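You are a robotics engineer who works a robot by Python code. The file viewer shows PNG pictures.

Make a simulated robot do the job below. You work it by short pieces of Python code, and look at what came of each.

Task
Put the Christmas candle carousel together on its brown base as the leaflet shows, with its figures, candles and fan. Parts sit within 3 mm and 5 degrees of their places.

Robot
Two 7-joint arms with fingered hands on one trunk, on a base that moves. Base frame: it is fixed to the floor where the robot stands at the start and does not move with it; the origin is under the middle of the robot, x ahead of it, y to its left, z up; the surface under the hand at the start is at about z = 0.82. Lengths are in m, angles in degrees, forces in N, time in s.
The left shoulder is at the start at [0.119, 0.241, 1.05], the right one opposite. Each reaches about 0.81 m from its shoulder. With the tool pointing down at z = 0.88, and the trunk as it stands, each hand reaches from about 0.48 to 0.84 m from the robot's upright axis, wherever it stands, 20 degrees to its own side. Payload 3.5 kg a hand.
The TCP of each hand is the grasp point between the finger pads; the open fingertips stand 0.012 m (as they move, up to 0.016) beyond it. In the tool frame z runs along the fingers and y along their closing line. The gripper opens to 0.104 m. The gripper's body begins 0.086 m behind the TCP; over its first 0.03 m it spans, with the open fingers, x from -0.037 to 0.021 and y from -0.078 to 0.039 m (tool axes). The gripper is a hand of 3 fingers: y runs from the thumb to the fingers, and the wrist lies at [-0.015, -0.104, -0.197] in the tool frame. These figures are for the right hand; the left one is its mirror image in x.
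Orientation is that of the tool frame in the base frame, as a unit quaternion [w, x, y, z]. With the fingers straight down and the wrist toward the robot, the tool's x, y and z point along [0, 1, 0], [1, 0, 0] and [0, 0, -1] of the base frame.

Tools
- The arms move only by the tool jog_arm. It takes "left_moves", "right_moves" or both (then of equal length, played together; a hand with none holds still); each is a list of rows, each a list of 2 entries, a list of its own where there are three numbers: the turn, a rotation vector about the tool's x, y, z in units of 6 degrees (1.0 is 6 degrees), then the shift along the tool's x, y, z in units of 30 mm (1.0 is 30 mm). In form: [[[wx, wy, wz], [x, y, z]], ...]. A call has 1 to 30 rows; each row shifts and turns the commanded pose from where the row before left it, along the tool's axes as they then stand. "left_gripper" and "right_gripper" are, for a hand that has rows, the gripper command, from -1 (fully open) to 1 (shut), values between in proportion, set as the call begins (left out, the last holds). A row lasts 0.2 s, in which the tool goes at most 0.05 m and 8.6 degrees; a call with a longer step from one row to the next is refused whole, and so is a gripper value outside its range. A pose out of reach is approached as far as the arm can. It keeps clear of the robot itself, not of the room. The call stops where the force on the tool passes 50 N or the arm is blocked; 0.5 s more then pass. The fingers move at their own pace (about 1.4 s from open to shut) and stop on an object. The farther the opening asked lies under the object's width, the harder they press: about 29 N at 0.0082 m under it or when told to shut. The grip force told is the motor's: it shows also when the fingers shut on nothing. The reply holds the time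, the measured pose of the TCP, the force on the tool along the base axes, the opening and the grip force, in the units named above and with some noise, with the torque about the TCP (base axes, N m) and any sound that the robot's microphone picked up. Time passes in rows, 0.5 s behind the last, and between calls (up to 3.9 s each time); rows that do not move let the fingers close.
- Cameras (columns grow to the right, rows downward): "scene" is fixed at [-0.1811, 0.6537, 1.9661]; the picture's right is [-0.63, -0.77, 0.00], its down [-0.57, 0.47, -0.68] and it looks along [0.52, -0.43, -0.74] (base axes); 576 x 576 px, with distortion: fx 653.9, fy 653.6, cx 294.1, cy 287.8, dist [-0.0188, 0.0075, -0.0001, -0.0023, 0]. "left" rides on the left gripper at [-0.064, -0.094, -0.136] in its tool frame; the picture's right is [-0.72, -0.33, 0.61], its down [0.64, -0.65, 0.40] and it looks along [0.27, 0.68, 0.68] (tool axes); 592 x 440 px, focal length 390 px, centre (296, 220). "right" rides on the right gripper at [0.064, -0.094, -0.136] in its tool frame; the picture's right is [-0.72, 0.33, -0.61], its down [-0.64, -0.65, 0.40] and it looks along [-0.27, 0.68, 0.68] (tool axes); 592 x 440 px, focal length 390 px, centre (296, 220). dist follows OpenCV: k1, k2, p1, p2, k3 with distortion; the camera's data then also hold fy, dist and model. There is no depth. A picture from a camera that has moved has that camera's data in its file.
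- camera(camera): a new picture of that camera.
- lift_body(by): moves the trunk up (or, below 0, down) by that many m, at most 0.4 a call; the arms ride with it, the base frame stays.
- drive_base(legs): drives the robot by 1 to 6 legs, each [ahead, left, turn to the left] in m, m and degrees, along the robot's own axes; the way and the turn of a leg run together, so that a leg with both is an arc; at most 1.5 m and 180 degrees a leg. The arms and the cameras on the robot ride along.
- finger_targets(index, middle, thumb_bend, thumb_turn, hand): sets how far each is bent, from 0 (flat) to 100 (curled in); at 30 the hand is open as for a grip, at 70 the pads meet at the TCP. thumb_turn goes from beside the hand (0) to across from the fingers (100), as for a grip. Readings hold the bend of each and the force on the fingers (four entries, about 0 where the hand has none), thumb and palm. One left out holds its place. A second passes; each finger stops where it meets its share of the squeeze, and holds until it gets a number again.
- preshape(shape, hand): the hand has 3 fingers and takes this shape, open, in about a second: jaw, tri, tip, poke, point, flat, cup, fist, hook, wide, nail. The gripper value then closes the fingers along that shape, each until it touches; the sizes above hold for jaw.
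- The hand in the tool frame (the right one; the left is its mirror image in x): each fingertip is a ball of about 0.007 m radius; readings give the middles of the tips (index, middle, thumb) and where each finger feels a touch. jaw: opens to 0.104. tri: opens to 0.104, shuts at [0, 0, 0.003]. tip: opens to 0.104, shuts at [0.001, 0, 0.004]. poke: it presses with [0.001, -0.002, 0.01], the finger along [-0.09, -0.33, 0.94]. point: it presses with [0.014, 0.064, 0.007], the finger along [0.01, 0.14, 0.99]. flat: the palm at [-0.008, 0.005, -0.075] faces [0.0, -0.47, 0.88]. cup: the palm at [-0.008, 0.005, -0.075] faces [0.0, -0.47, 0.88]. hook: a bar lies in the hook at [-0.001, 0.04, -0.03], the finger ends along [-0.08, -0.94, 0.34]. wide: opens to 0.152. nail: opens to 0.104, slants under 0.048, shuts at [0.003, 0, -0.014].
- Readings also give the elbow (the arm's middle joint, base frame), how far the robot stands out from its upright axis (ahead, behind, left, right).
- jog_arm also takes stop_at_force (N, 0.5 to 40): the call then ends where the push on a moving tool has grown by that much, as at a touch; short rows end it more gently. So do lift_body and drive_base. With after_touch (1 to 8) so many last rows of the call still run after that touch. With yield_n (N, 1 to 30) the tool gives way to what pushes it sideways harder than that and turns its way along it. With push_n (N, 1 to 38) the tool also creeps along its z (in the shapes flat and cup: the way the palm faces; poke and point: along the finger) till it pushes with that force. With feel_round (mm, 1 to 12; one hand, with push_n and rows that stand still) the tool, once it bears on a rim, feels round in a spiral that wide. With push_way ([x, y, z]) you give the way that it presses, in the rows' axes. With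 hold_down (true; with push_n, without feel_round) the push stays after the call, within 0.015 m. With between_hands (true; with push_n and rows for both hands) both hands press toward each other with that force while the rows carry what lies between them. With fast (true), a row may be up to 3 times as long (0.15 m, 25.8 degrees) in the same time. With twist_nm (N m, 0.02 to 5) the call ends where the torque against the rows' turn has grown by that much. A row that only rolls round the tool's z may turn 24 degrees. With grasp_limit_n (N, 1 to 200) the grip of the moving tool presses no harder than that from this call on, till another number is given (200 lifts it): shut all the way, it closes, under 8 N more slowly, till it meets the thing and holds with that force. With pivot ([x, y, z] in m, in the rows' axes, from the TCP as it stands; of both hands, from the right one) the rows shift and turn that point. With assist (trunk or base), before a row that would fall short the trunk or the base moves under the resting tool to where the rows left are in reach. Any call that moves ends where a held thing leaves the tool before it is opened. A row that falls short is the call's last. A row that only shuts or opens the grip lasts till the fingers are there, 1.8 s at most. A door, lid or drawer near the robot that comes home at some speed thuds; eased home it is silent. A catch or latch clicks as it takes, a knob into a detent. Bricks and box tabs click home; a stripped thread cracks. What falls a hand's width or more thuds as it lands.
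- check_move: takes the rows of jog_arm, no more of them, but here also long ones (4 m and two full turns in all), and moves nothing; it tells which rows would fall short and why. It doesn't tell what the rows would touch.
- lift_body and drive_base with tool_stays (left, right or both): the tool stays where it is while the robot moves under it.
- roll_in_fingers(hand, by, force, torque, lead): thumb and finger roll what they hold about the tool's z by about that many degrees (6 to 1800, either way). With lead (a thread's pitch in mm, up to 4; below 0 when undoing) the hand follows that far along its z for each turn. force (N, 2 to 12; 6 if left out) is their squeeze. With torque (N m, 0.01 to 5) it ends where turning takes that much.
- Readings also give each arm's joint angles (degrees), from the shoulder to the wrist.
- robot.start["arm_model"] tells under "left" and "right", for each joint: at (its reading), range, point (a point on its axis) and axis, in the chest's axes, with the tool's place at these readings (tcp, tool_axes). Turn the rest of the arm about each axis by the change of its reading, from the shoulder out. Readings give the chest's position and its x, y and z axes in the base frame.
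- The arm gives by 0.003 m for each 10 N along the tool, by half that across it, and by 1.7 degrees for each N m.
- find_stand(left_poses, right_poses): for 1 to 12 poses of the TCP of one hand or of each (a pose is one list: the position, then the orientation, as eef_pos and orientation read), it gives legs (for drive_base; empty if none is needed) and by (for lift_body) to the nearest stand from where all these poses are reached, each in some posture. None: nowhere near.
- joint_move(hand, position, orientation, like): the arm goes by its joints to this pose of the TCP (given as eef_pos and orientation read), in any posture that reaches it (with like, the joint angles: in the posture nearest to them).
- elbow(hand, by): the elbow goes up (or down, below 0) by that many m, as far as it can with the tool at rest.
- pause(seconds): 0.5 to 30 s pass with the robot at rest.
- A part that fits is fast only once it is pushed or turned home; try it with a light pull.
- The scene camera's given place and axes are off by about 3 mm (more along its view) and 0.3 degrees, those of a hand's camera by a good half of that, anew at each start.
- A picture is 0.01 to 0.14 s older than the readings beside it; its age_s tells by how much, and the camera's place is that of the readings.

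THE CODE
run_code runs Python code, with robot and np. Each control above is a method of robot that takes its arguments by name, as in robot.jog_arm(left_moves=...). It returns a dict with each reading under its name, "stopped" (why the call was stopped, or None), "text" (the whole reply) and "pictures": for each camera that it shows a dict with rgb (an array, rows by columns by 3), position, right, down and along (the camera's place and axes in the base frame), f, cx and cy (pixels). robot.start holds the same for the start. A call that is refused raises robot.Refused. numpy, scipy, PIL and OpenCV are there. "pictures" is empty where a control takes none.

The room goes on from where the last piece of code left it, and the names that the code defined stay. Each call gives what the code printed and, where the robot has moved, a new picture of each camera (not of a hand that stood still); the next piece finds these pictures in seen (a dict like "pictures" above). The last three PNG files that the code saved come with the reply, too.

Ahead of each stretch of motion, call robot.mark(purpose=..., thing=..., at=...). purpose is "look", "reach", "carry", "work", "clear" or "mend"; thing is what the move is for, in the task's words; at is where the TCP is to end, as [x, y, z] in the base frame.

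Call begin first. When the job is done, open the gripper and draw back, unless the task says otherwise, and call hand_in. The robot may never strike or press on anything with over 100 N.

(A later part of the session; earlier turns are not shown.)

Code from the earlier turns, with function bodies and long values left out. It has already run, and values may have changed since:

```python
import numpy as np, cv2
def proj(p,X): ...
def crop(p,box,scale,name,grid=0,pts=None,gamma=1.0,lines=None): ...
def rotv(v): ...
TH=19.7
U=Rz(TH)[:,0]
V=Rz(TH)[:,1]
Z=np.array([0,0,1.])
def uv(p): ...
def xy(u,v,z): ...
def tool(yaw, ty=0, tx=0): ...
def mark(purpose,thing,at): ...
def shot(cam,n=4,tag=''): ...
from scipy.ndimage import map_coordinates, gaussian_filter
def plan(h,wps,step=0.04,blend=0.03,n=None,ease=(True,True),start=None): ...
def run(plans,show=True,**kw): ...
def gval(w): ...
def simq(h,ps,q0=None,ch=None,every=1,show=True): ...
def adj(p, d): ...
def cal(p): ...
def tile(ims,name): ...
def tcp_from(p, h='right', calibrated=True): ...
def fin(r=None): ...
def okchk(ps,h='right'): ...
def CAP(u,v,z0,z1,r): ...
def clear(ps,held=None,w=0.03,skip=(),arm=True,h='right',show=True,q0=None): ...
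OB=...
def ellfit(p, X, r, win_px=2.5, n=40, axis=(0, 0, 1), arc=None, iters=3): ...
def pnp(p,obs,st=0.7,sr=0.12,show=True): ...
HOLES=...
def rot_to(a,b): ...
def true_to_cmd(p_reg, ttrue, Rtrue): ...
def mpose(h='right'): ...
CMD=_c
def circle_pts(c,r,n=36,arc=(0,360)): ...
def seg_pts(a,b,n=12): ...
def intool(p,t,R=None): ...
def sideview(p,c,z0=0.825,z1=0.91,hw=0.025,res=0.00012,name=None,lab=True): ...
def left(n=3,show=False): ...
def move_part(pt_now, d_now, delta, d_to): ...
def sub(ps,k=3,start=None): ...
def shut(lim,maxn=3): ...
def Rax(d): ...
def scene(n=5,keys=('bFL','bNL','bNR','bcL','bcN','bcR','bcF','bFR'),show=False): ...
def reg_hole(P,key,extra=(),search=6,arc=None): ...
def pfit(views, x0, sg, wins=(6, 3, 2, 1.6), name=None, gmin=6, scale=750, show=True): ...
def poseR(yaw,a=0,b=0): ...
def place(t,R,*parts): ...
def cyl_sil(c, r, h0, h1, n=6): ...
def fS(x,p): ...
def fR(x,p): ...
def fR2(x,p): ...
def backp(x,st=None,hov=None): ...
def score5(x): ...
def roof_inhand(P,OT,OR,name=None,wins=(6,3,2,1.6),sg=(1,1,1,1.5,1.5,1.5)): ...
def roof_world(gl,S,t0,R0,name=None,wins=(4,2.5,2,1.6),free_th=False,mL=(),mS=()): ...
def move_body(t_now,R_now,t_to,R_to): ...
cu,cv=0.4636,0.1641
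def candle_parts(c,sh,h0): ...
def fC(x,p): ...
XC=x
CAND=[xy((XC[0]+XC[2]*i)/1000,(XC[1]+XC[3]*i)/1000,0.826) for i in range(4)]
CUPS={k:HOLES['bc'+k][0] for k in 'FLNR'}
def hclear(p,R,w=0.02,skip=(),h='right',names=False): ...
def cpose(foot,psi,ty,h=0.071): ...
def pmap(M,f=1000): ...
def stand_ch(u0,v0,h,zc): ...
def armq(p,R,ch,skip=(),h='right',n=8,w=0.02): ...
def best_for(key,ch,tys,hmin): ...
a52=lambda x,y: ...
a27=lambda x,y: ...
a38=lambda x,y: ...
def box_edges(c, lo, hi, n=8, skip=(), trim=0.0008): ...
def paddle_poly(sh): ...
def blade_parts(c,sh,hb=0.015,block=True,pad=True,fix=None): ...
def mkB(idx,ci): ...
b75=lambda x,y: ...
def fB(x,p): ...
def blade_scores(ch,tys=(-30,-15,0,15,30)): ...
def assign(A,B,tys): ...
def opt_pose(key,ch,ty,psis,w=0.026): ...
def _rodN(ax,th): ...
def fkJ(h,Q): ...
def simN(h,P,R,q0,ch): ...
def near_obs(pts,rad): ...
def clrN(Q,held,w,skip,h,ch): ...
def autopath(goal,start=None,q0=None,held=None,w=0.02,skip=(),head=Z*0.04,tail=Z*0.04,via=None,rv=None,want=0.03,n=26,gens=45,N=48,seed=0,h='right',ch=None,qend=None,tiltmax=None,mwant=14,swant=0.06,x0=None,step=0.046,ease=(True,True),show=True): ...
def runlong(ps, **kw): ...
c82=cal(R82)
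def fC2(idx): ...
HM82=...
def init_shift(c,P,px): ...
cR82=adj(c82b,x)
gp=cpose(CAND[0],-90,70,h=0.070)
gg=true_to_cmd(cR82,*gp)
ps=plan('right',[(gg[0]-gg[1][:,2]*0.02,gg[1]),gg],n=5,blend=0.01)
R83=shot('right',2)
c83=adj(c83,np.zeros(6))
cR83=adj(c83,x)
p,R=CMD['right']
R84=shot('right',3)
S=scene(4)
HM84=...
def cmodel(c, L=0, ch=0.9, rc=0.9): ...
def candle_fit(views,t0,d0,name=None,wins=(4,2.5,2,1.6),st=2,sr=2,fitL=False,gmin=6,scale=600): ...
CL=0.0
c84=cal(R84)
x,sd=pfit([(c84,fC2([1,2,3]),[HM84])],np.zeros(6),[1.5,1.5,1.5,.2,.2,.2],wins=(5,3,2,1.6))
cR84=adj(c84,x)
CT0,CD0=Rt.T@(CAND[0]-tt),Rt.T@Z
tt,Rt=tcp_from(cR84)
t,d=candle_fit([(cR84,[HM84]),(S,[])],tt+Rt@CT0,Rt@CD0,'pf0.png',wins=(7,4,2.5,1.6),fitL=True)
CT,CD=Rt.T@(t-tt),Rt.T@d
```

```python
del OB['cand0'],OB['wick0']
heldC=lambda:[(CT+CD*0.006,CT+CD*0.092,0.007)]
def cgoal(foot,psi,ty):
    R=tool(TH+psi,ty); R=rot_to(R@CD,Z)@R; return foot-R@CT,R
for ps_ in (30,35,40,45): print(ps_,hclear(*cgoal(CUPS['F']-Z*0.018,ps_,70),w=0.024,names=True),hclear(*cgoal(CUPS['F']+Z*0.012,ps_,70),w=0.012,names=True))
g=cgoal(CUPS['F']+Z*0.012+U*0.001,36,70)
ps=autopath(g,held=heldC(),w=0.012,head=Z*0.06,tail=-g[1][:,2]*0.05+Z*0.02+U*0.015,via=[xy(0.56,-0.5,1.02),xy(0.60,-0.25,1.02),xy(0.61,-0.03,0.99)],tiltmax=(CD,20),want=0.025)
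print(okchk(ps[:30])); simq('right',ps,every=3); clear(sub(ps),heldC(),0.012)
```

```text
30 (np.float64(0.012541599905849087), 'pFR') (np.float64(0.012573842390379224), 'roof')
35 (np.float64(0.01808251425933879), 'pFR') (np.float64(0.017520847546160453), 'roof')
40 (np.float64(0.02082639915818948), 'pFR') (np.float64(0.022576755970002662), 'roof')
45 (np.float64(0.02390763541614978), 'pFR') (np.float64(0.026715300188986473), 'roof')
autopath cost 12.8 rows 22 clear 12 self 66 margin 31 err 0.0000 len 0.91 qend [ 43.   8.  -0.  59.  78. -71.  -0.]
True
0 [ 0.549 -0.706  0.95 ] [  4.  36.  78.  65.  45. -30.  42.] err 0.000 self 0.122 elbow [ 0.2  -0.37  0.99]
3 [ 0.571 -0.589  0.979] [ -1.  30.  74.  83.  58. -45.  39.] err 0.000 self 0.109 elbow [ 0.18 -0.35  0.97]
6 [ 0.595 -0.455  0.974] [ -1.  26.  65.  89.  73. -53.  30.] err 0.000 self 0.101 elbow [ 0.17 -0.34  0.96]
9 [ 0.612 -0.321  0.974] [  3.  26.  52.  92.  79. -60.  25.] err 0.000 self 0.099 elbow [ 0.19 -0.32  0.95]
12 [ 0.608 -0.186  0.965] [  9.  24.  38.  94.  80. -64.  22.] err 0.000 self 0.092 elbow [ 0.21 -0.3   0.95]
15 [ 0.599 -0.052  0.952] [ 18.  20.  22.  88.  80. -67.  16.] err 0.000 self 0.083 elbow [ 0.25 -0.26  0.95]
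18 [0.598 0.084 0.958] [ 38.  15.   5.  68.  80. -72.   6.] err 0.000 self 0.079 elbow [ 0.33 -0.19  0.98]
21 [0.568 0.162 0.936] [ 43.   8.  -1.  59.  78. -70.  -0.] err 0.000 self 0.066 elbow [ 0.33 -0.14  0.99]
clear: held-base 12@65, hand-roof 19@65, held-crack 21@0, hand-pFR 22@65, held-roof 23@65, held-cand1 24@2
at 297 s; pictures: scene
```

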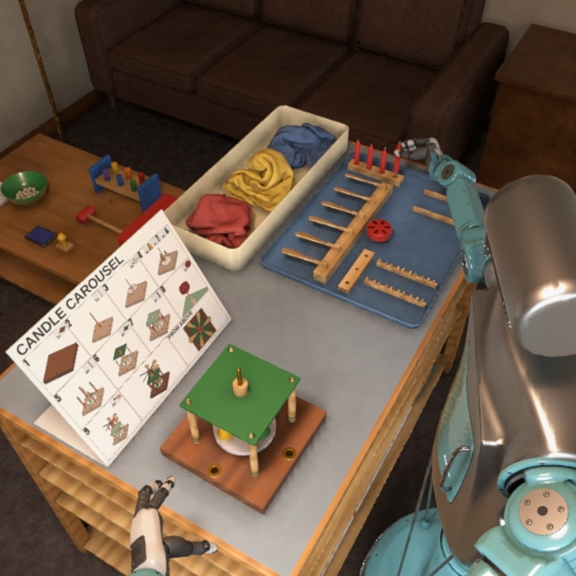

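```python
g=cgoal(CUPS['F']+Z*0.012+U*0.001,44,70)
ps=autopath(g,held=heldC(),w=0.012,head=Z*0.06,tail=-g[1][:,2]*0.05+Z*0.02+U*0.01,via=[xy(0.56,-0.5,1.02),xy(0.60,-0.25,1.02),xy(0.61,-0.03,0.99)],tiltmax=(CD,20),want=0.028,x0=autopath.x,gens=20)
cl=clear(sub(ps),heldC(),0.012); assert okchk(ps) and cl>0.01
r=run({'right':ps}); fin()
R85=shot('right',3); gl=left(3)
crop(R85,(0,0,592,440),2,'r.png',pts=proj(cal(R85),np.array([CUPS['F'],HOLES['bFR'][0],HOLES['bFL'][0]])))
sideview(gl,CUPS['F'],0.84,0.97,hw=0.03,res=0.00015,name='sv.png')
```

```text
autopath cost 13.1 rows 22 clear 12 self 74 margin 28 err 0.0000 len 0.91 qend [ 52.   8.  -1.  43.  81. -77. -10.]
clear: held-base 12@65, held-crack 21@0, held-roof 23@65, held-cand1 25@1, held-bl5 26@6, hand-roof 27@65
t=301.8 stopped=None
  right uv [0.5667 0.1631 0.9358] F [0.2, 0.2, 0.1] M [0.0, 0.02, -0.04] w 0.0084 gf 5.1 q [51.6, 7.4, -0.3, 43.5, 80.0, -77.6, -9.6]
  >> right joints allow a turn about the tool's z of: [80.0, -10.0]
   right n 22 meas-cmd mm [-0.6  0.   0.2] deg [ 0.23  0.12 -0.19]
  tips [[0.0057, 0.0101, 0.0041], [-0.0105, 0.0092, 0.0037], [-0.0007, -0.0143, 0.0028]] ff [3.8, 1.0, 0.0, 0.1, 4.7, 0.1] bend [68.0, 68.0, 65.0, 100.0] touch [[0.0049, 0.0045, 0.0028], [-0.0101, 0.0057, 0.0066], [0.0009, -0.0095, 0.0041]]
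at 302 s; pictures: scene, right, r.png, sv.png
```

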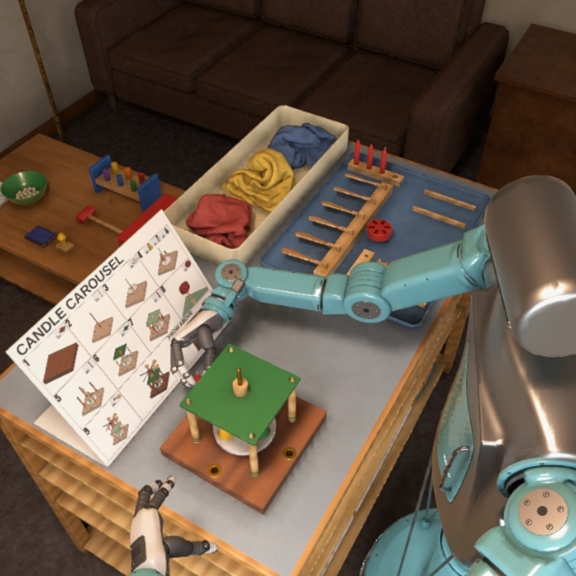

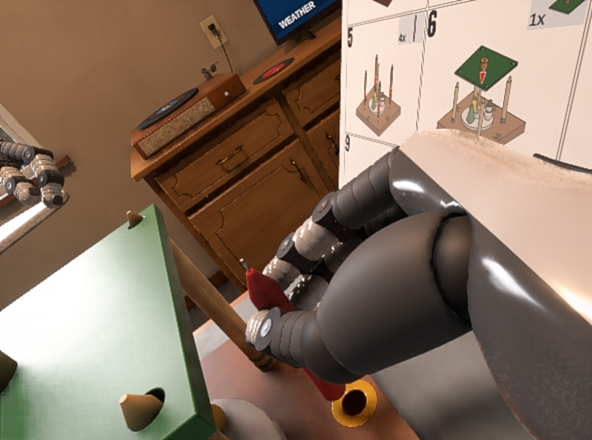

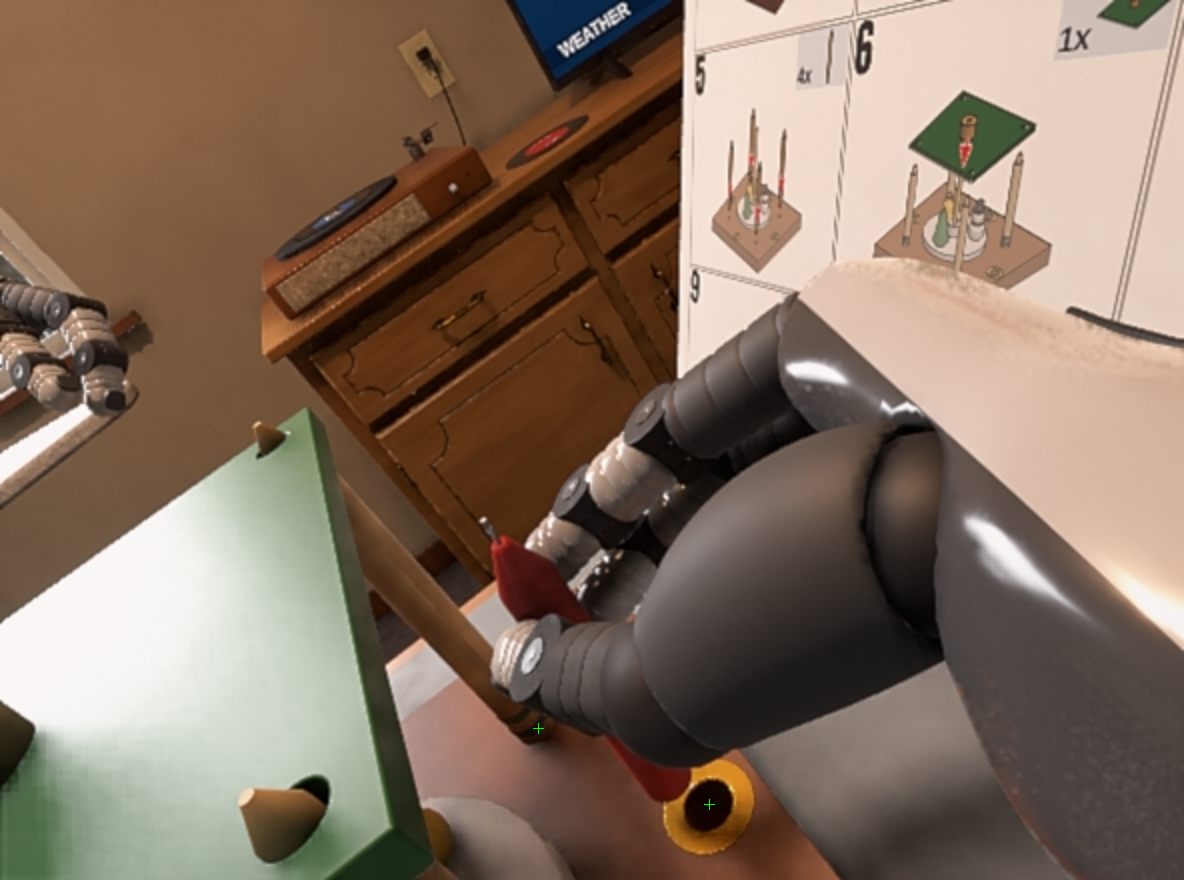

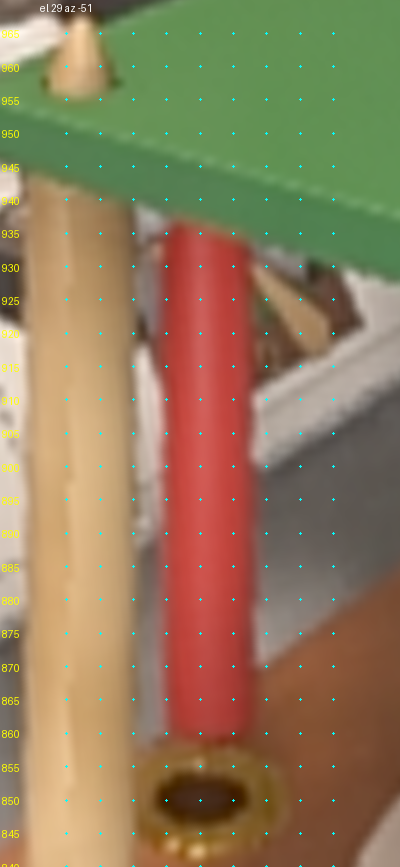

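```python
CFT=np.array([0.8,5.0,6.1])  # foot h, taper height, foot radius (mm)
def cmodel(c,F=None):
    L,ch,rf=(CFT if F is None else F)/1000; r=XC[4]/1000; a=np.arctan2(c[1],c[0]); az=np.degrees(a)
    out=candle_parts(c,XC[4:9],0.02)+cyl_sil(c,r,L+ch+0.001,0.02,6)+[circle_pts((0,0,L),rf,16,(az-65,az+65))]
    for s in (1,-1): e=np.array([np.cos(a+s*1.45),np.sin(a+s*1.45),0]); out.append(seg_pts(e*rf+Z*L,e*r+Z*(L+ch),4))
    return out
def candle_fit(views,t0,d0,name=None,wins=(4,2.5,2,1.6),st=2,sr=2,fitL=False,gmin=6,scale=600):
    R0=Rax(d0); hm=0.04
    def un(x):
        R=rotv(np.radians(R0@np.array([x[3],x[4],0])))@R0; return t0+d0*hm+x[:3]/1000-R[:,2]*hm,R
    def f(x,p):
        t,R=un(x); return (p,)+place(t,R,*cmodel(R0.T@(p['position']-t0),CFT+x[5:8]))
    x,sd=pfit([(p,f,m) for p,m in views],np.zeros(8),[st]*3+[sr]*2+([2,2,1] if fitL else [0.01]*3),wins=wins,name=name,gmin=gmin,scale=scale)
    t,R=un(x)
    if fitL: print('  foot',(CFT+x[5:8]).round(2),sd.round(2))
    return t,R[:,2]
def roofmask(p):
    a=0.080; P=np.array([xy(cu+i*a,cv+j*a,z) for i in (1,-1) for j in (1,-1) for z in (0.9735,0.984)]); return cv2.convexHull(np.float32(proj(p,P)))[:,0]
def candle_vs(gr,gl,key,name='pf0.png',mR=None,mL=(),extra=(),**kw):
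    global CT,CD
    tt,Rt=tcp_from(gr); t,d=candle_fit([(gr,[HM84 if mR is None else mR]),(gl,list(mL))]+list(extra),tt+Rt@CT,Rt@CD,name,**kw)
    CT,CD=Rt.T@(t-tt),Rt.T@d; ft=t+d*CFT[0]/1000
    print('  foot-cup',(uv(ft-CUPS[key])*1000).round(2),'lean',np.degrees(uv(d)[:2]).round(2),'in tool',(CT*1000).round(1),'ty',round(np.degrees(np.arctan2(CD[0],-CD[2])),1)); return ft,d
print(HOLES['bcF'],ellfit if False else '')
gr=reg_hole(R85,'bcF',search=6); print()
t,d=candle_vs(gr,gl,'F',mL=[roofmask(gl)],fitL=True,wins=(5,3,2,1.6))
```

```text
(array([0.4753, 0.3445, 0.8504]), 0.007) 
   hole px [353.5 402. ] 0.15 0.85  pnp right 1 [ 0.46 -0.1  -0.02  0.    0.01 -0.01] res [0.]

  pfit med 0.19 n [42, 59]
  foot [ 0.35 -1.62  6.09] [0.09 0.15 0.28 0.27 0.12 0.34 0.58 0.15]
  foot-cup [-3.74  2.38 15.18] lean [ 2.62 -2.15] in tool [-66.5  -1.4  30.6] ty 67.6
at 302 s; pictures: pf0.png
```

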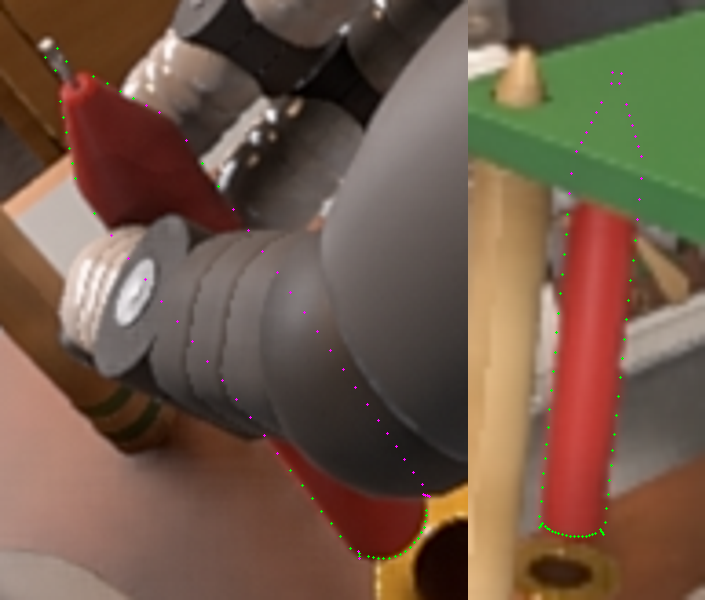

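```python
CFT=np.array([0.4,6.0,6.1])
t,d=candle_vs(gr,gl,'F',mL=[roofmask(gl)],wins=(3,2,1.6),name=None)
g=move_part(t,d,CUPS['F']+Z*0.003-t,Z)
ps=plan('right',[g],n=3)
r=run({'right':ps},stop_at_force=2.5); fin()
R86=shot('right',2); gl=left(2)
gr=reg_hole(R86,'bcF',search=5); print()
t,d=candle_vs(gr,gl,'F',mL=[roofmask(gl)],wins=(5,3,2,1.6))
tile([sideview(gl,CUPS['F'],0.84,0.89,hw=0.02,res=0.00008),sideview(gr,CUPS['F'],0.835,0.885,hw=0.02,res=0.00008)],'sv.png')
```

```text
pfit med 0.18 n [44, 59]
  foot-cup [-3.8   2.43 14.68] lean [ 2.64 -2.1 ] in tool [-66.6  -1.4  30.7] ty 67.6
t=302.8 stopped=None
  right uv [0.5672 0.1634 0.924 ] F [-0.6, 0.6, 1.0] M [-0.01, -0.01, 0.02] w 0.0085 gf 5.1 q [51.2, 7.5, -1.4, 44.1, 78.4, -76.4, -11.1]
  >> right joints allow a turn about the tool's z of: [80.0, -10.0]
   right n 3 meas-cmd mm [-0.6  0.2 -0. ] deg [ 0.16  0.07 -0.04]
  tips [[0.0057, 0.0101, 0.0041], [-0.0105, 0.0092, 0.0037], [-0.0007, -0.0143, 0.0028]] ff [3.6, 1.4, 0.0, 0.0, 5.0, 0.1] bend [68.0, 68.0, 65.0, 100.0] touch [[0.0048, 0.0046, 0.0023], [-0.0101, 0.0048, 0.0053], [0.0007, -0.0083, 0.0035]]
   hole px [337.6 396.8] 0.77 0.33  pnp right 1 [ 0.33 -1.23  0.45  0.03  0.01 -0.01] res [0.]

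  pfit med 0.27 n [48, 65]
  foot-cup [ 0.72 -0.62  1.97] lean [0.07 2.58] in tool [-68.8  -3.5  29.6] ty 69.5
at 303 s; pictures: scene, right, pf0.png, sv.png
```

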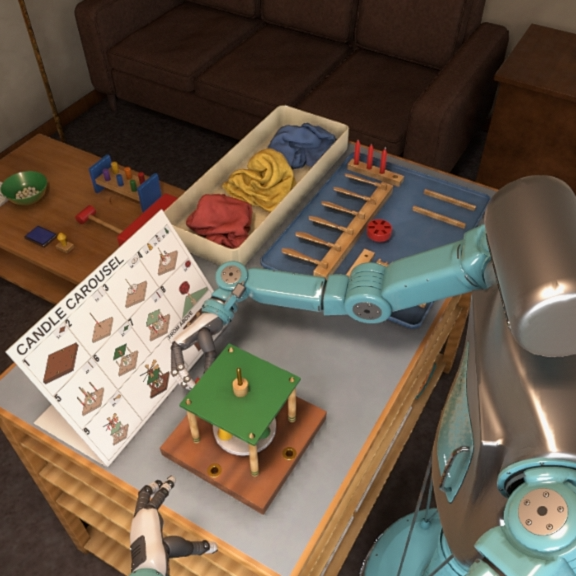

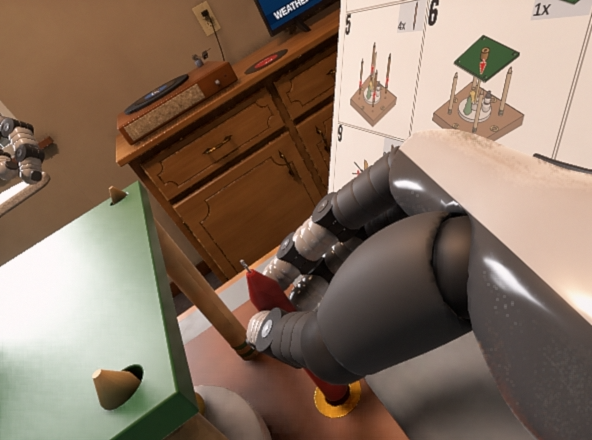

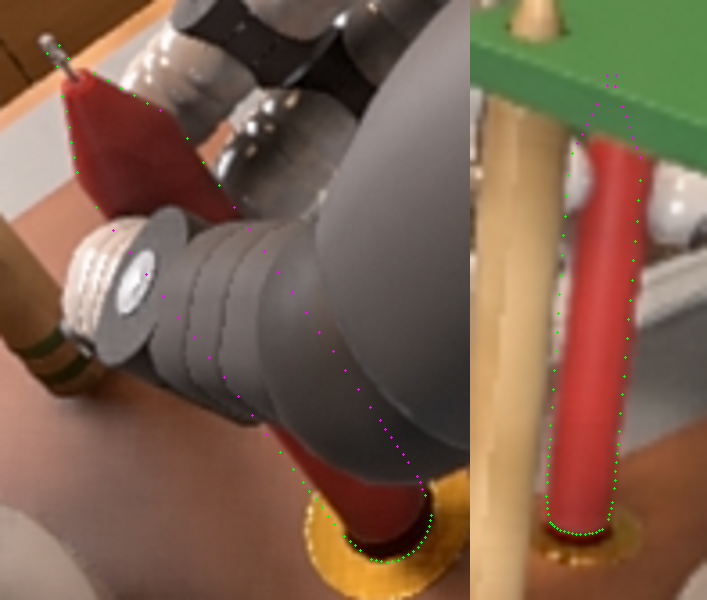

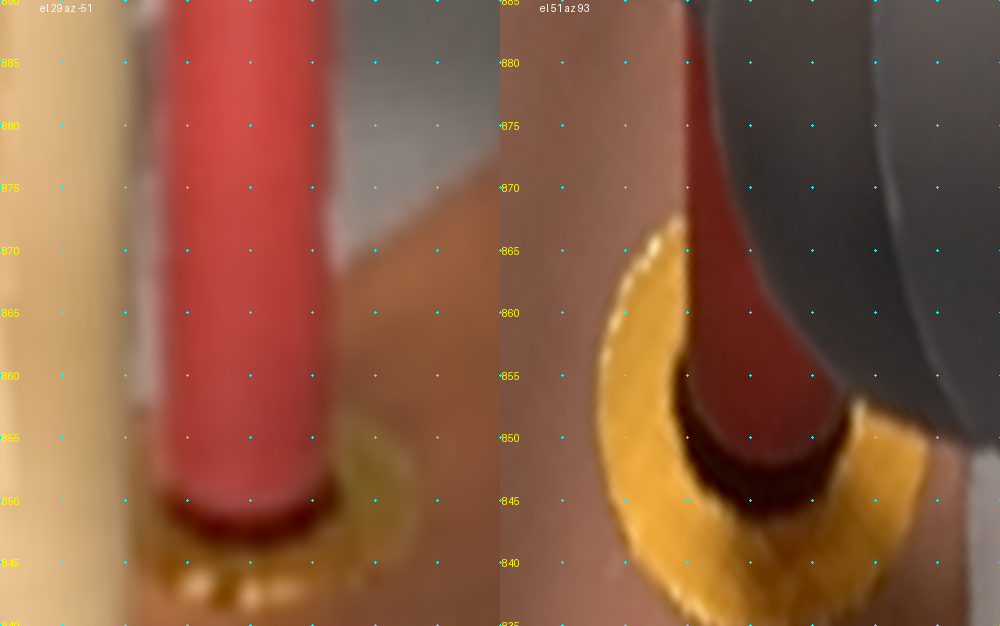

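```python
def push_down(h,depth,f=2.0,shift=0*U):
    p,R=CMD['right']; zs=[]; z=h
    while z>-depth+1e-6:
        s=0.0012 if z>-0.003 else (0.003 if z>-0.011 else 0.0015); z=max(z-s,-depth); zs.append(z)
    z0=mpose()[0][2]; r=run({'right':[(p+shift+Z*(z-h),R) for z in zs]},stop_at_force=f); fin(); print('  went down %.1f mm'%((z0-mpose()[0][2])*1000)); return r
r=push_down(0.0025,0.021)
gl=left(2); R87=shot('right',2)
sideview(gl,CUPS['F'],0.84,0.95,hw=0.02,res=0.00012,name='sv.png')
```

```text
t=304.2 stopped=stopped in row 4 (right hand): the force on the tool changed by as much as was asked; the commanded pose now lies on the row's line, as far along as the tool got
  right uv [0.5676 0.1633 0.9231] F [-0.1, -0.2, 1.4] M [0.04, -0.01, -0.02] w 0.0086 gf 5.2 q [51.5, 7.4, -1.3, 43.0, 78.5, -76.3, -11.9]
  >> right joints allow a turn about the tool's z of: [80.0, -10.0] | stopped in row 4 (right hand): the force on the tool changed by as much as was asked; the commanded pose now lies on the row's line, as far along as the tool got
   right n 14 meas-cmd mm [-0.2  0.3 21.7] deg [ 0.18  0.1  -0.02]
   (resync)
  tips [[0.0057, 0.0101, 0.0041], [-0.0105, 0.0092, 0.0037], [-0.0007, -0.0143, 0.0028]] ff [3.5, 1.6, 0.1, 0.0, 5.1, 0.1] bend [68.0, 68.0, 65.0, 100.0] touch [[0.0049, 0.0052, 0.0023], [-0.0109, 0.0048, 0.0062], [0.0017, -0.0082, 0.0041]]
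  went down 1.7 mm
at 304 s; pictures: scene, sv.png
```

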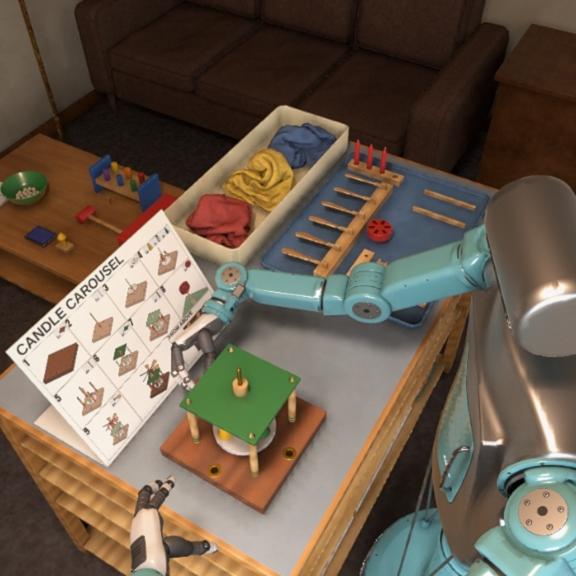

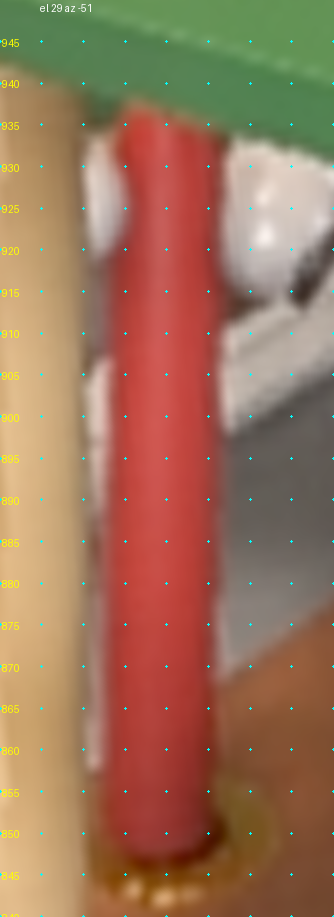

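```python
R87=shot('right',4); gl=left(4)
def reg_ring(P,key,c=None,masks=(),name=None,wins=(4,2.5,1.6),arc_in=70):
    # register on the brass ring's outer edge and the near part of its inner edge
    c=c or cal(P); X_=CUPS[key]; w=c['position']-X_; az=np.degrees(np.arctan2(w[1],w[0]))
    def f(x,p): return (adj(p,x[:6]),)+place(X_,np.eye(3),circle_pts((0,0,0),x[6]/1000,60,(az-125,az+125)),circle_pts((0,0,0),x[7]/1000,30,(az-arc_in,az+arc_in)))
    x,sd=pfit([(c,f,list(masks))],np.r_[np.zeros(6),RING],[1.5,1.5,0.7,.03,.03,.03,.1,.1],wins=wins,name=name,scale=500,show=False); print('   ring reg',x.round(2)); return adj(c,x[:6])
RING=np.array([13.3,7.3])
g85=reg_ring(R85,'F',masks=[HM84],arc_in=170)
gr=reg_ring(R87,'F',masks=[HM84],name='pf0.png')
tile([sideview(gl,CUPS['F'],0.84,0.88,hw=0.02,res=0.00007),sideview(gr,CUPS['F'],0.835,0.875,hw=0.02,res=0.00007)],'sv.png')
```

```text
ring reg [ 0.56 -0.01  0.06  0.    0.   -0.   13.3   7.35]
   ring reg [ 1.09 -0.44  0.41  0.    0.   -0.   13.35  7.43]
at 304 s; pictures: pf0.png, sv.png
```

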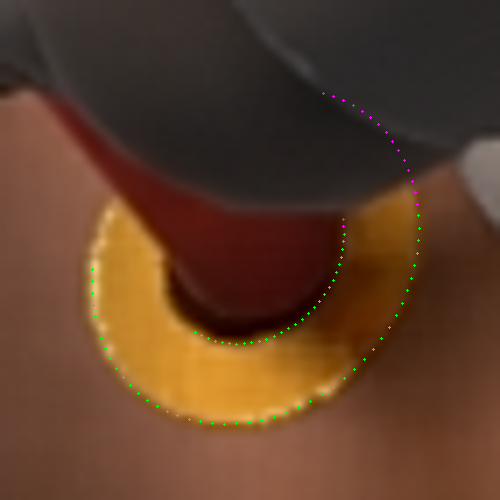

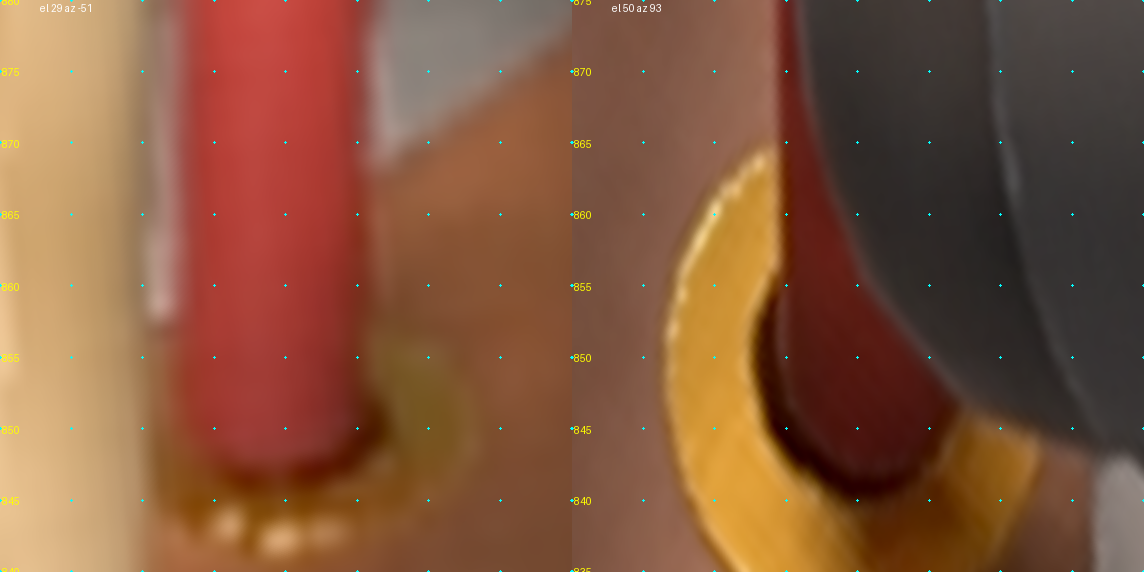

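```python
p,R=CMD['right']; mark('mend','candle',p-Z*0.017)
sh=-U*0.0012
zs=[0.0008,0.0006,-0.0004,-0.0016,-0.003,-0.005,-0.008,-0.011,-0.013,-0.0145,-0.016,-0.0175,-0.019,-0.0205]
z0=mpose()[0][2]
r=run({'right':[(p+sh*(0.5 if i==0 else 1)+Z*z,R) for i,z in enumerate(zs)]},stop_at_force=2.5); fin(); print((z0-mpose()[0][2])*1000)
gl=left(2); R88=shot('right',2)
tile([sideview(gl,CUPS['F'],0.84,0.95,hw=0.02,res=0.00015),crop(R88,(200,220,420,440),3.3,None)],'sv.png')
```

```text
t=307.3 stopped=None
  right uv [0.5672 0.1632 0.9022] F [0.5, 0.1, -0.3] M [-0.01, -0.01, 0.0] w 0.0086 gf 5.0 q [52.5, 6.9, -0.8, 36.8, 79.0, -75.3, -17.1]
  >> right joints allow a turn about the tool's z of: [80.0, -10.0]
   right n 14 meas-cmd mm [ 0.3 -0.1 -0.6] deg [ 0.17  0.18 -0.07]
  tips [[0.0057, 0.0101, 0.0041], [-0.0105, 0.0092, 0.0037], [-0.0007, -0.0143, 0.0028]] ff [3.6, 1.6, 0.0, 0.0, 5.1, 0.0] bend [68.0, 68.0, 65.0, 100.0] touch [[0.0046, 0.0049, 0.0027], [-0.0093, 0.0053, 0.006], [0.0004, -0.0089, 0.0041]]
21.068221132519604
at 307 s; pictures: scene, right, sv.png
```

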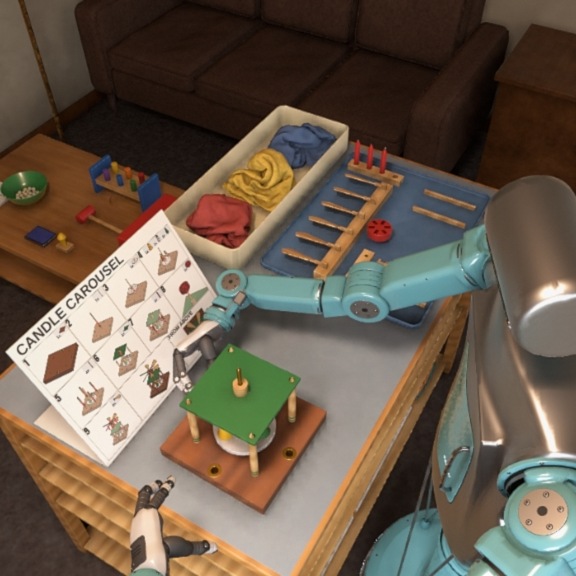

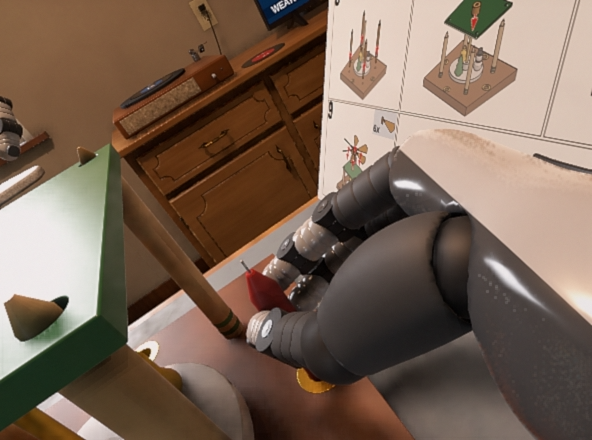

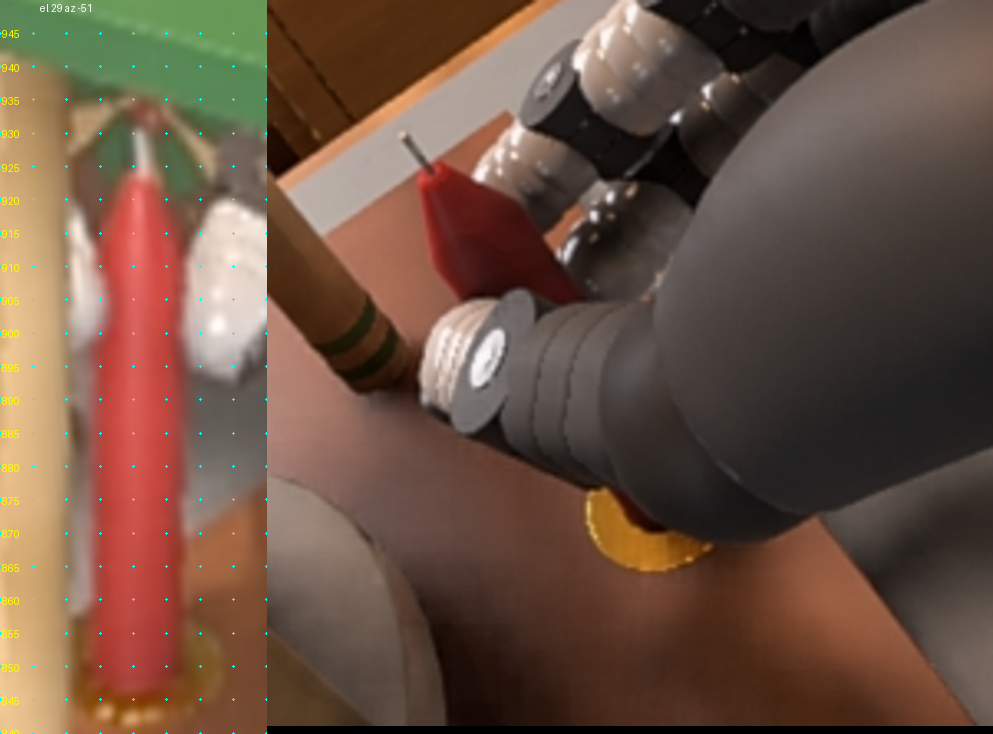

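```python
p,R=CMD['right']; mark('carry','candle',p-Z*0.003)
z0=mpose()[0][2]
r=run({'right':[(p-Z*z,R) for z in (0.001,0.002,0.003,0.004,0.005,0.006,0.007)]},stop_at_force=2.0); fin(); print((z0-mpose()[0][2])*1000)
gl=left(2); sideview(gl,CUPS['F'],0.84,0.95,hw=0.02,res=0.00015,name='sv.png')
```

```text
t=308.8 stopped=stopped in row 5 (right hand): the force on the tool changed by as much as was asked; the commanded pose now lies on the row's line, as far along as the tool got
  right uv [0.5671 0.1639 0.8999] F [0.0, 0.3, 1.8] M [0.01, -0.02, -0.01] w 0.0086 gf 5.3 q [52.8, 6.8, -0.7, 35.9, 79.0, -75.2, -17.7]
  >> right joints allow a turn about the tool's z of: [80.0, 0.0] | stopped in row 5 (right hand): the force on the tool changed by as much as was asked; the commanded pose now lies on the row's line, as far along as the tool got
   right n 7 meas-cmd mm [0.2 0.5 4.8] deg [ 0.14  0.14 -0.05]
   (resync)
  tips [[0.0057, 0.0101, 0.0041], [-0.0105, 0.0092, 0.0037], [-0.0007, -0.0143, 0.0028]] ff [3.8, 1.7, 0.0, 0.0, 5.2, 0.1] bend [68.0, 68.0, 65.0, 100.0] touch [[0.0053, 0.0052, 0.0025], [-0.0104, 0.0049, 0.0058], [0.0008, -0.0091, 0.0041]]
1.7497138451118
at 309 s; pictures: scene, sv.png
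```

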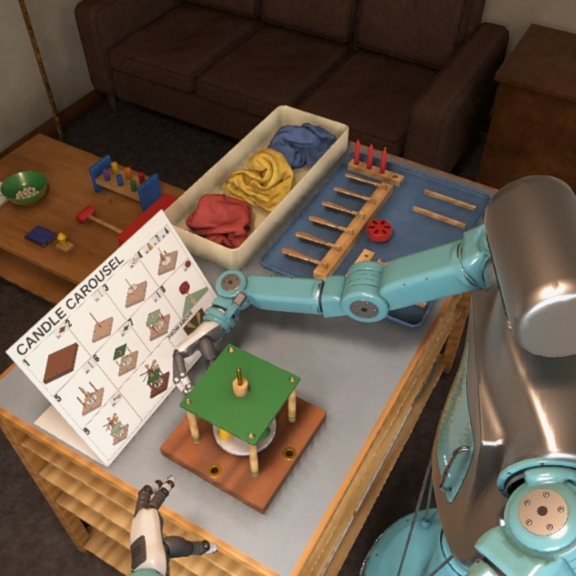

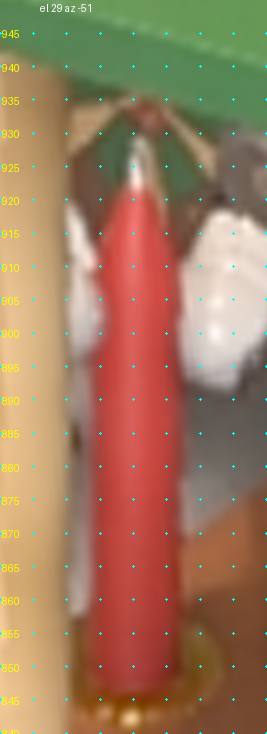

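```python
def add_candle(key): a=uv(CUPS[key]); OB['c'+key]=CAP(a[0],a[1],0.85,0.908,0.007); OB['w'+key]=CAP(a[0],a[1],0.905,0.928,0.002)
def release_candle(w=0.028,dist=0.04,side=0*U):
    p0,R0=CMD['right']; back=(p0-R0[:,2]*dist+side,R0); mark('clear','candle',back[0])
    ps=[(p0,R0)]+plan('right',[(p0-R0[:,2]*0.018,R0),back],blend=0.012,n=3,ease=(True,False))
    clear(sub(ps),None,w); r=run({'right':ps},right_gripper=gval(w)); fin(); return r
r=release_candle(side=U*0.004+Z*0.003); add_candle('F')
gl=left(2); sideview(gl,CUPS['F'],0.84,0.95,hw=0.02,res=0.00015,name='sv.png')
gp=cpose(CAND[1],-98,72,h=0.070); pre=(gp[0]-gp[1][:,2]*0.032,gp[1]); print(hclear(*gp,w=0.028,skip=('cand1','wick1'),names=True))
R_=CMD['right'][1]
ps=autopath(pre,w=0.028,head=-R_[:,2]*0.05,tail=-gp[1][:,2]*0.04+Z*0.01,via=[xy(0.61,-0.05,0.98),xy(0.6,-0.3,0.98),xy(0.55,-0.55,0.97)]); print(okchk(ps[:30])); simq('right',ps,every=4); clear(sub(ps),None,0.028)
```

```text
clear: hand-leaflet 15@11, hand-pFR 22@0, arm-leaflet 29@11, hand-base 31@0, hand-disc2 34@0, hand-roof 45@0
t=311.1 stopped=None
  right uv [0.5962 0.1366 0.9199] F [-0.4, 0.1, 1.0] M [-0.01, 0.0, 0.01] w 0.0266 gf 0.1 q [62.8, 9.9, 0.1, 20.3, 79.7, -77.8, -24.4]
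  >> right joints allow a turn about the tool's z of: [70.0, 0.0]
   right n 4 meas-cmd mm [ 0.  -0.6  0.8] deg [-0.16 -0.1  -0.  ]
  tips [[0.0058, 0.021, 0.0037], [-0.011, 0.0211, 0.004], [0.0002, -0.0211, 0.0037]] ff [0.1, 0.1, 0.0, 0.0, 0.0, 0.0] bend [59.0, 60.0, 59.0, 100.0] touch None
(np.float64(0.02543146806457767), 'cand2')
autopath cost 14.5 rows 22 clear 22 self 78 margin 26 err 0.0000 len 0.92 qend [ 16.  31.  82.  60.  35. -21.  37.]
True
0 [0.604 0.123 0.927] [ 62.  11.   0.  23.  80. -79. -23.] err 0.000 self 0.089 elbow [ 0.39 -0.14  1.07]
4 [ 0.532 -0.023  0.972] [ 13.  20.  20. 102.  82. -71.   6.] err 0.000 self 0.080 elbow [ 0.23 -0.26  0.94]
8 [ 0.567 -0.197  0.963] [  0.  18.  43. 104.  83. -62.   9.] err 0.000 self 0.079 elbow [ 0.17 -0.29  0.93]
12 [ 0.616 -0.37   0.941] [  2.  21.  56.  91.  73. -49.  16.] err 0.000 self 0.086 elbow [ 0.17 -0.3   0.94]
16 [ 0.588 -0.546  0.927] [  4.  21.  69.  82.  62. -34.  24.] err 0.000 self 0.088 elbow [ 0.18 -0.31  0.94]
20 [ 0.546 -0.7    0.917] [ 14.  29.  83.  65.  35. -25.  38.] err 0.000 self 0.108 elbow [ 0.23 -0.33  0.97]
21 [ 0.557 -0.706  0.909] [ 16.  31.  82.  60.  35. -21.  37.] err 0.000 self 0.113 elbow [ 0.24 -0.33  0.98]
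clear: hand-leaflet 14@2, hand-cand1 22@65, hand-wick1 25@65, arm-leaflet 29@0, hand-pFR 30@6, hand-roof 31@7
at 311 s; pictures: scene, right, sv.png
```

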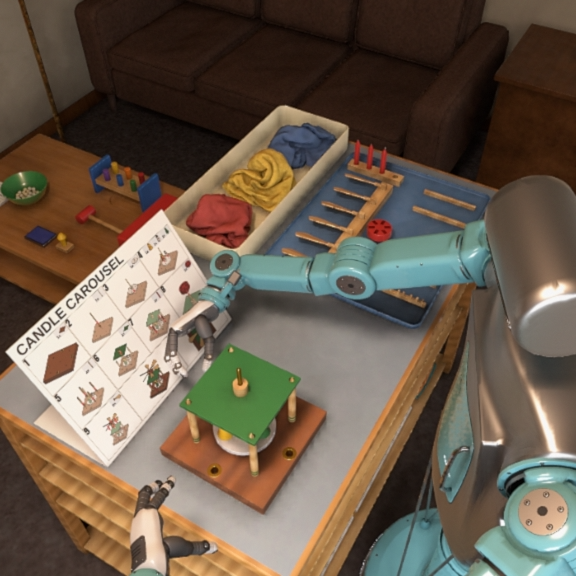

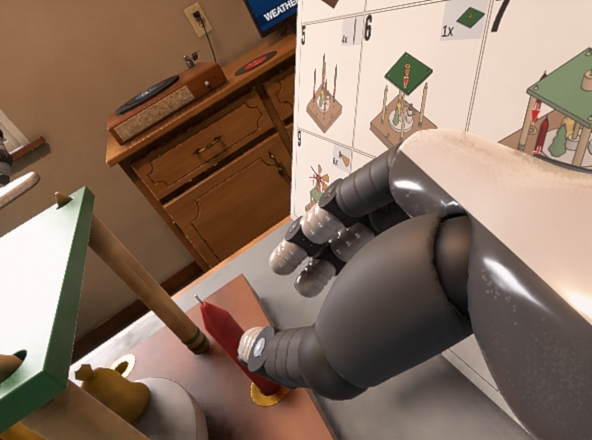

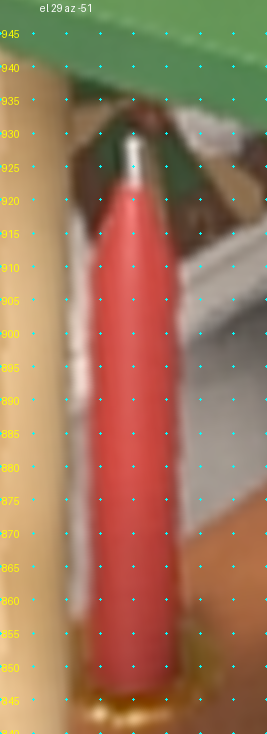

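```python
ps=autopath(pre,w=0.028,head=-V*0.045+Z*0.02-U*0.012,tail=-gp[1][:,2]*0.04+Z*0.01,via=[xy(0.58,-0.05,0.98),xy(0.6,-0.3,0.98),xy(0.55,-0.55,0.97)],want=0.035,gens=35)
cl=clear(sub(ps),None,0.028); assert okchk(ps) and cl>0.013
mark('reach','candle',gp[0])
r=run({'right':ps},right_gripper=gval(0.03)); fin()
def reg_cands(P,idx,name='pf0.png',shift=None):
    c=cal(P)
    if shift is not None: c['position']=c['position']+shift
    # coarse: best image shift of the red blobs
    rgb=np.array(c['rgb'],float); red=np.clip((rgb[...,0]-1.0*rgb[...,1]-0.6*rgb[...,2])/(rgb[...,0]+8)-0.25,0,0.3)
    Pp=np.array([CAND[i]+Z*h for i in idx for h in np.linspace(0.03,0.09,12)]); px=proj(c,Pp); ok=np.array([cv2.pointPolygonTest(np.float32(HM82),(float(a),float(b)),False)<0 for a,b in px])
    rb=gaussian_filter(red,4); from scipy.ndimage import map_coordinates
    sc_=[(map_coordinates(rb,[px[ok,1]+dy,px[ok,0]+dx],order=1).sum()-0.0005*(dx*dx+dy*dy),dx,dy) for dx in range(-10,11) for dy in range(-10,11)]; _,dx,dy=max(sc_)
    c=pnp(c,[(Pp[k],px[k]+[dx,dy],1.0) for k in range(0,len(Pp),4)],st=2,sr=0.1,show=False)
    x,sd=pfit([(c,fC2(idx),[HM82])],np.zeros(6),[1.5,1.5,1.5,.15,.15,.15],wins=(5,3,2,1.6),name=name,scale=700); c2=adj(c,x)
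    print('  shift px',dx,dy,'tcp seen - read',(uv(tcp_from(c2)[0]-mpose()[0])*1000).round(1)); return c2
R89=shot('right',3); cR=reg_cands(R89,[1,2,3])
```

```text
autopath cost 13.5 rows 22 clear 22 self 85 margin 27 err 0.0000 len 0.90 qend [ 13.  32.  79.  60.  34. -20.  43.]
clear: hand-leaflet 18@0, hand-cand1 22@65, hand-wick1 25@65, hand-pFR 30@3, arm-leaflet 31@0, hand-bl5 35@65
t=316.0 stopped=None
  right uv [ 0.5579 -0.7059  0.9103] F [-0.2, -0.2, -0.7] M [-0.03, -0.03, 0.02] w 0.0285 gf 0.0 q [13.6, 31.8, 79.4, 59.3, 34.3, -19.7, 42.0]
  >> right joints allow a turn about the tool's z of: [90.0, -10.0]
   right n 22 meas-cmd mm [ 0.5 -0.5  0.6] deg [-0.14  0.06 -0.03]
  tips [[0.0063, 0.0223, 0.0039], [-0.0115, 0.0219, 0.0036], [0.0003, -0.0228, 0.0028]] ff [0.1, 0.0, 0.1, 0.0, 0.1, 0.0] bend [58.0, 59.0, 59.0, 100.0] touch None
  pfit med 0.18 n [133]
  shift px 8 6 tcp seen - read [-0.1 -1.1  3.2]
at 316 s; pictures: scene, right, pf0.png
```

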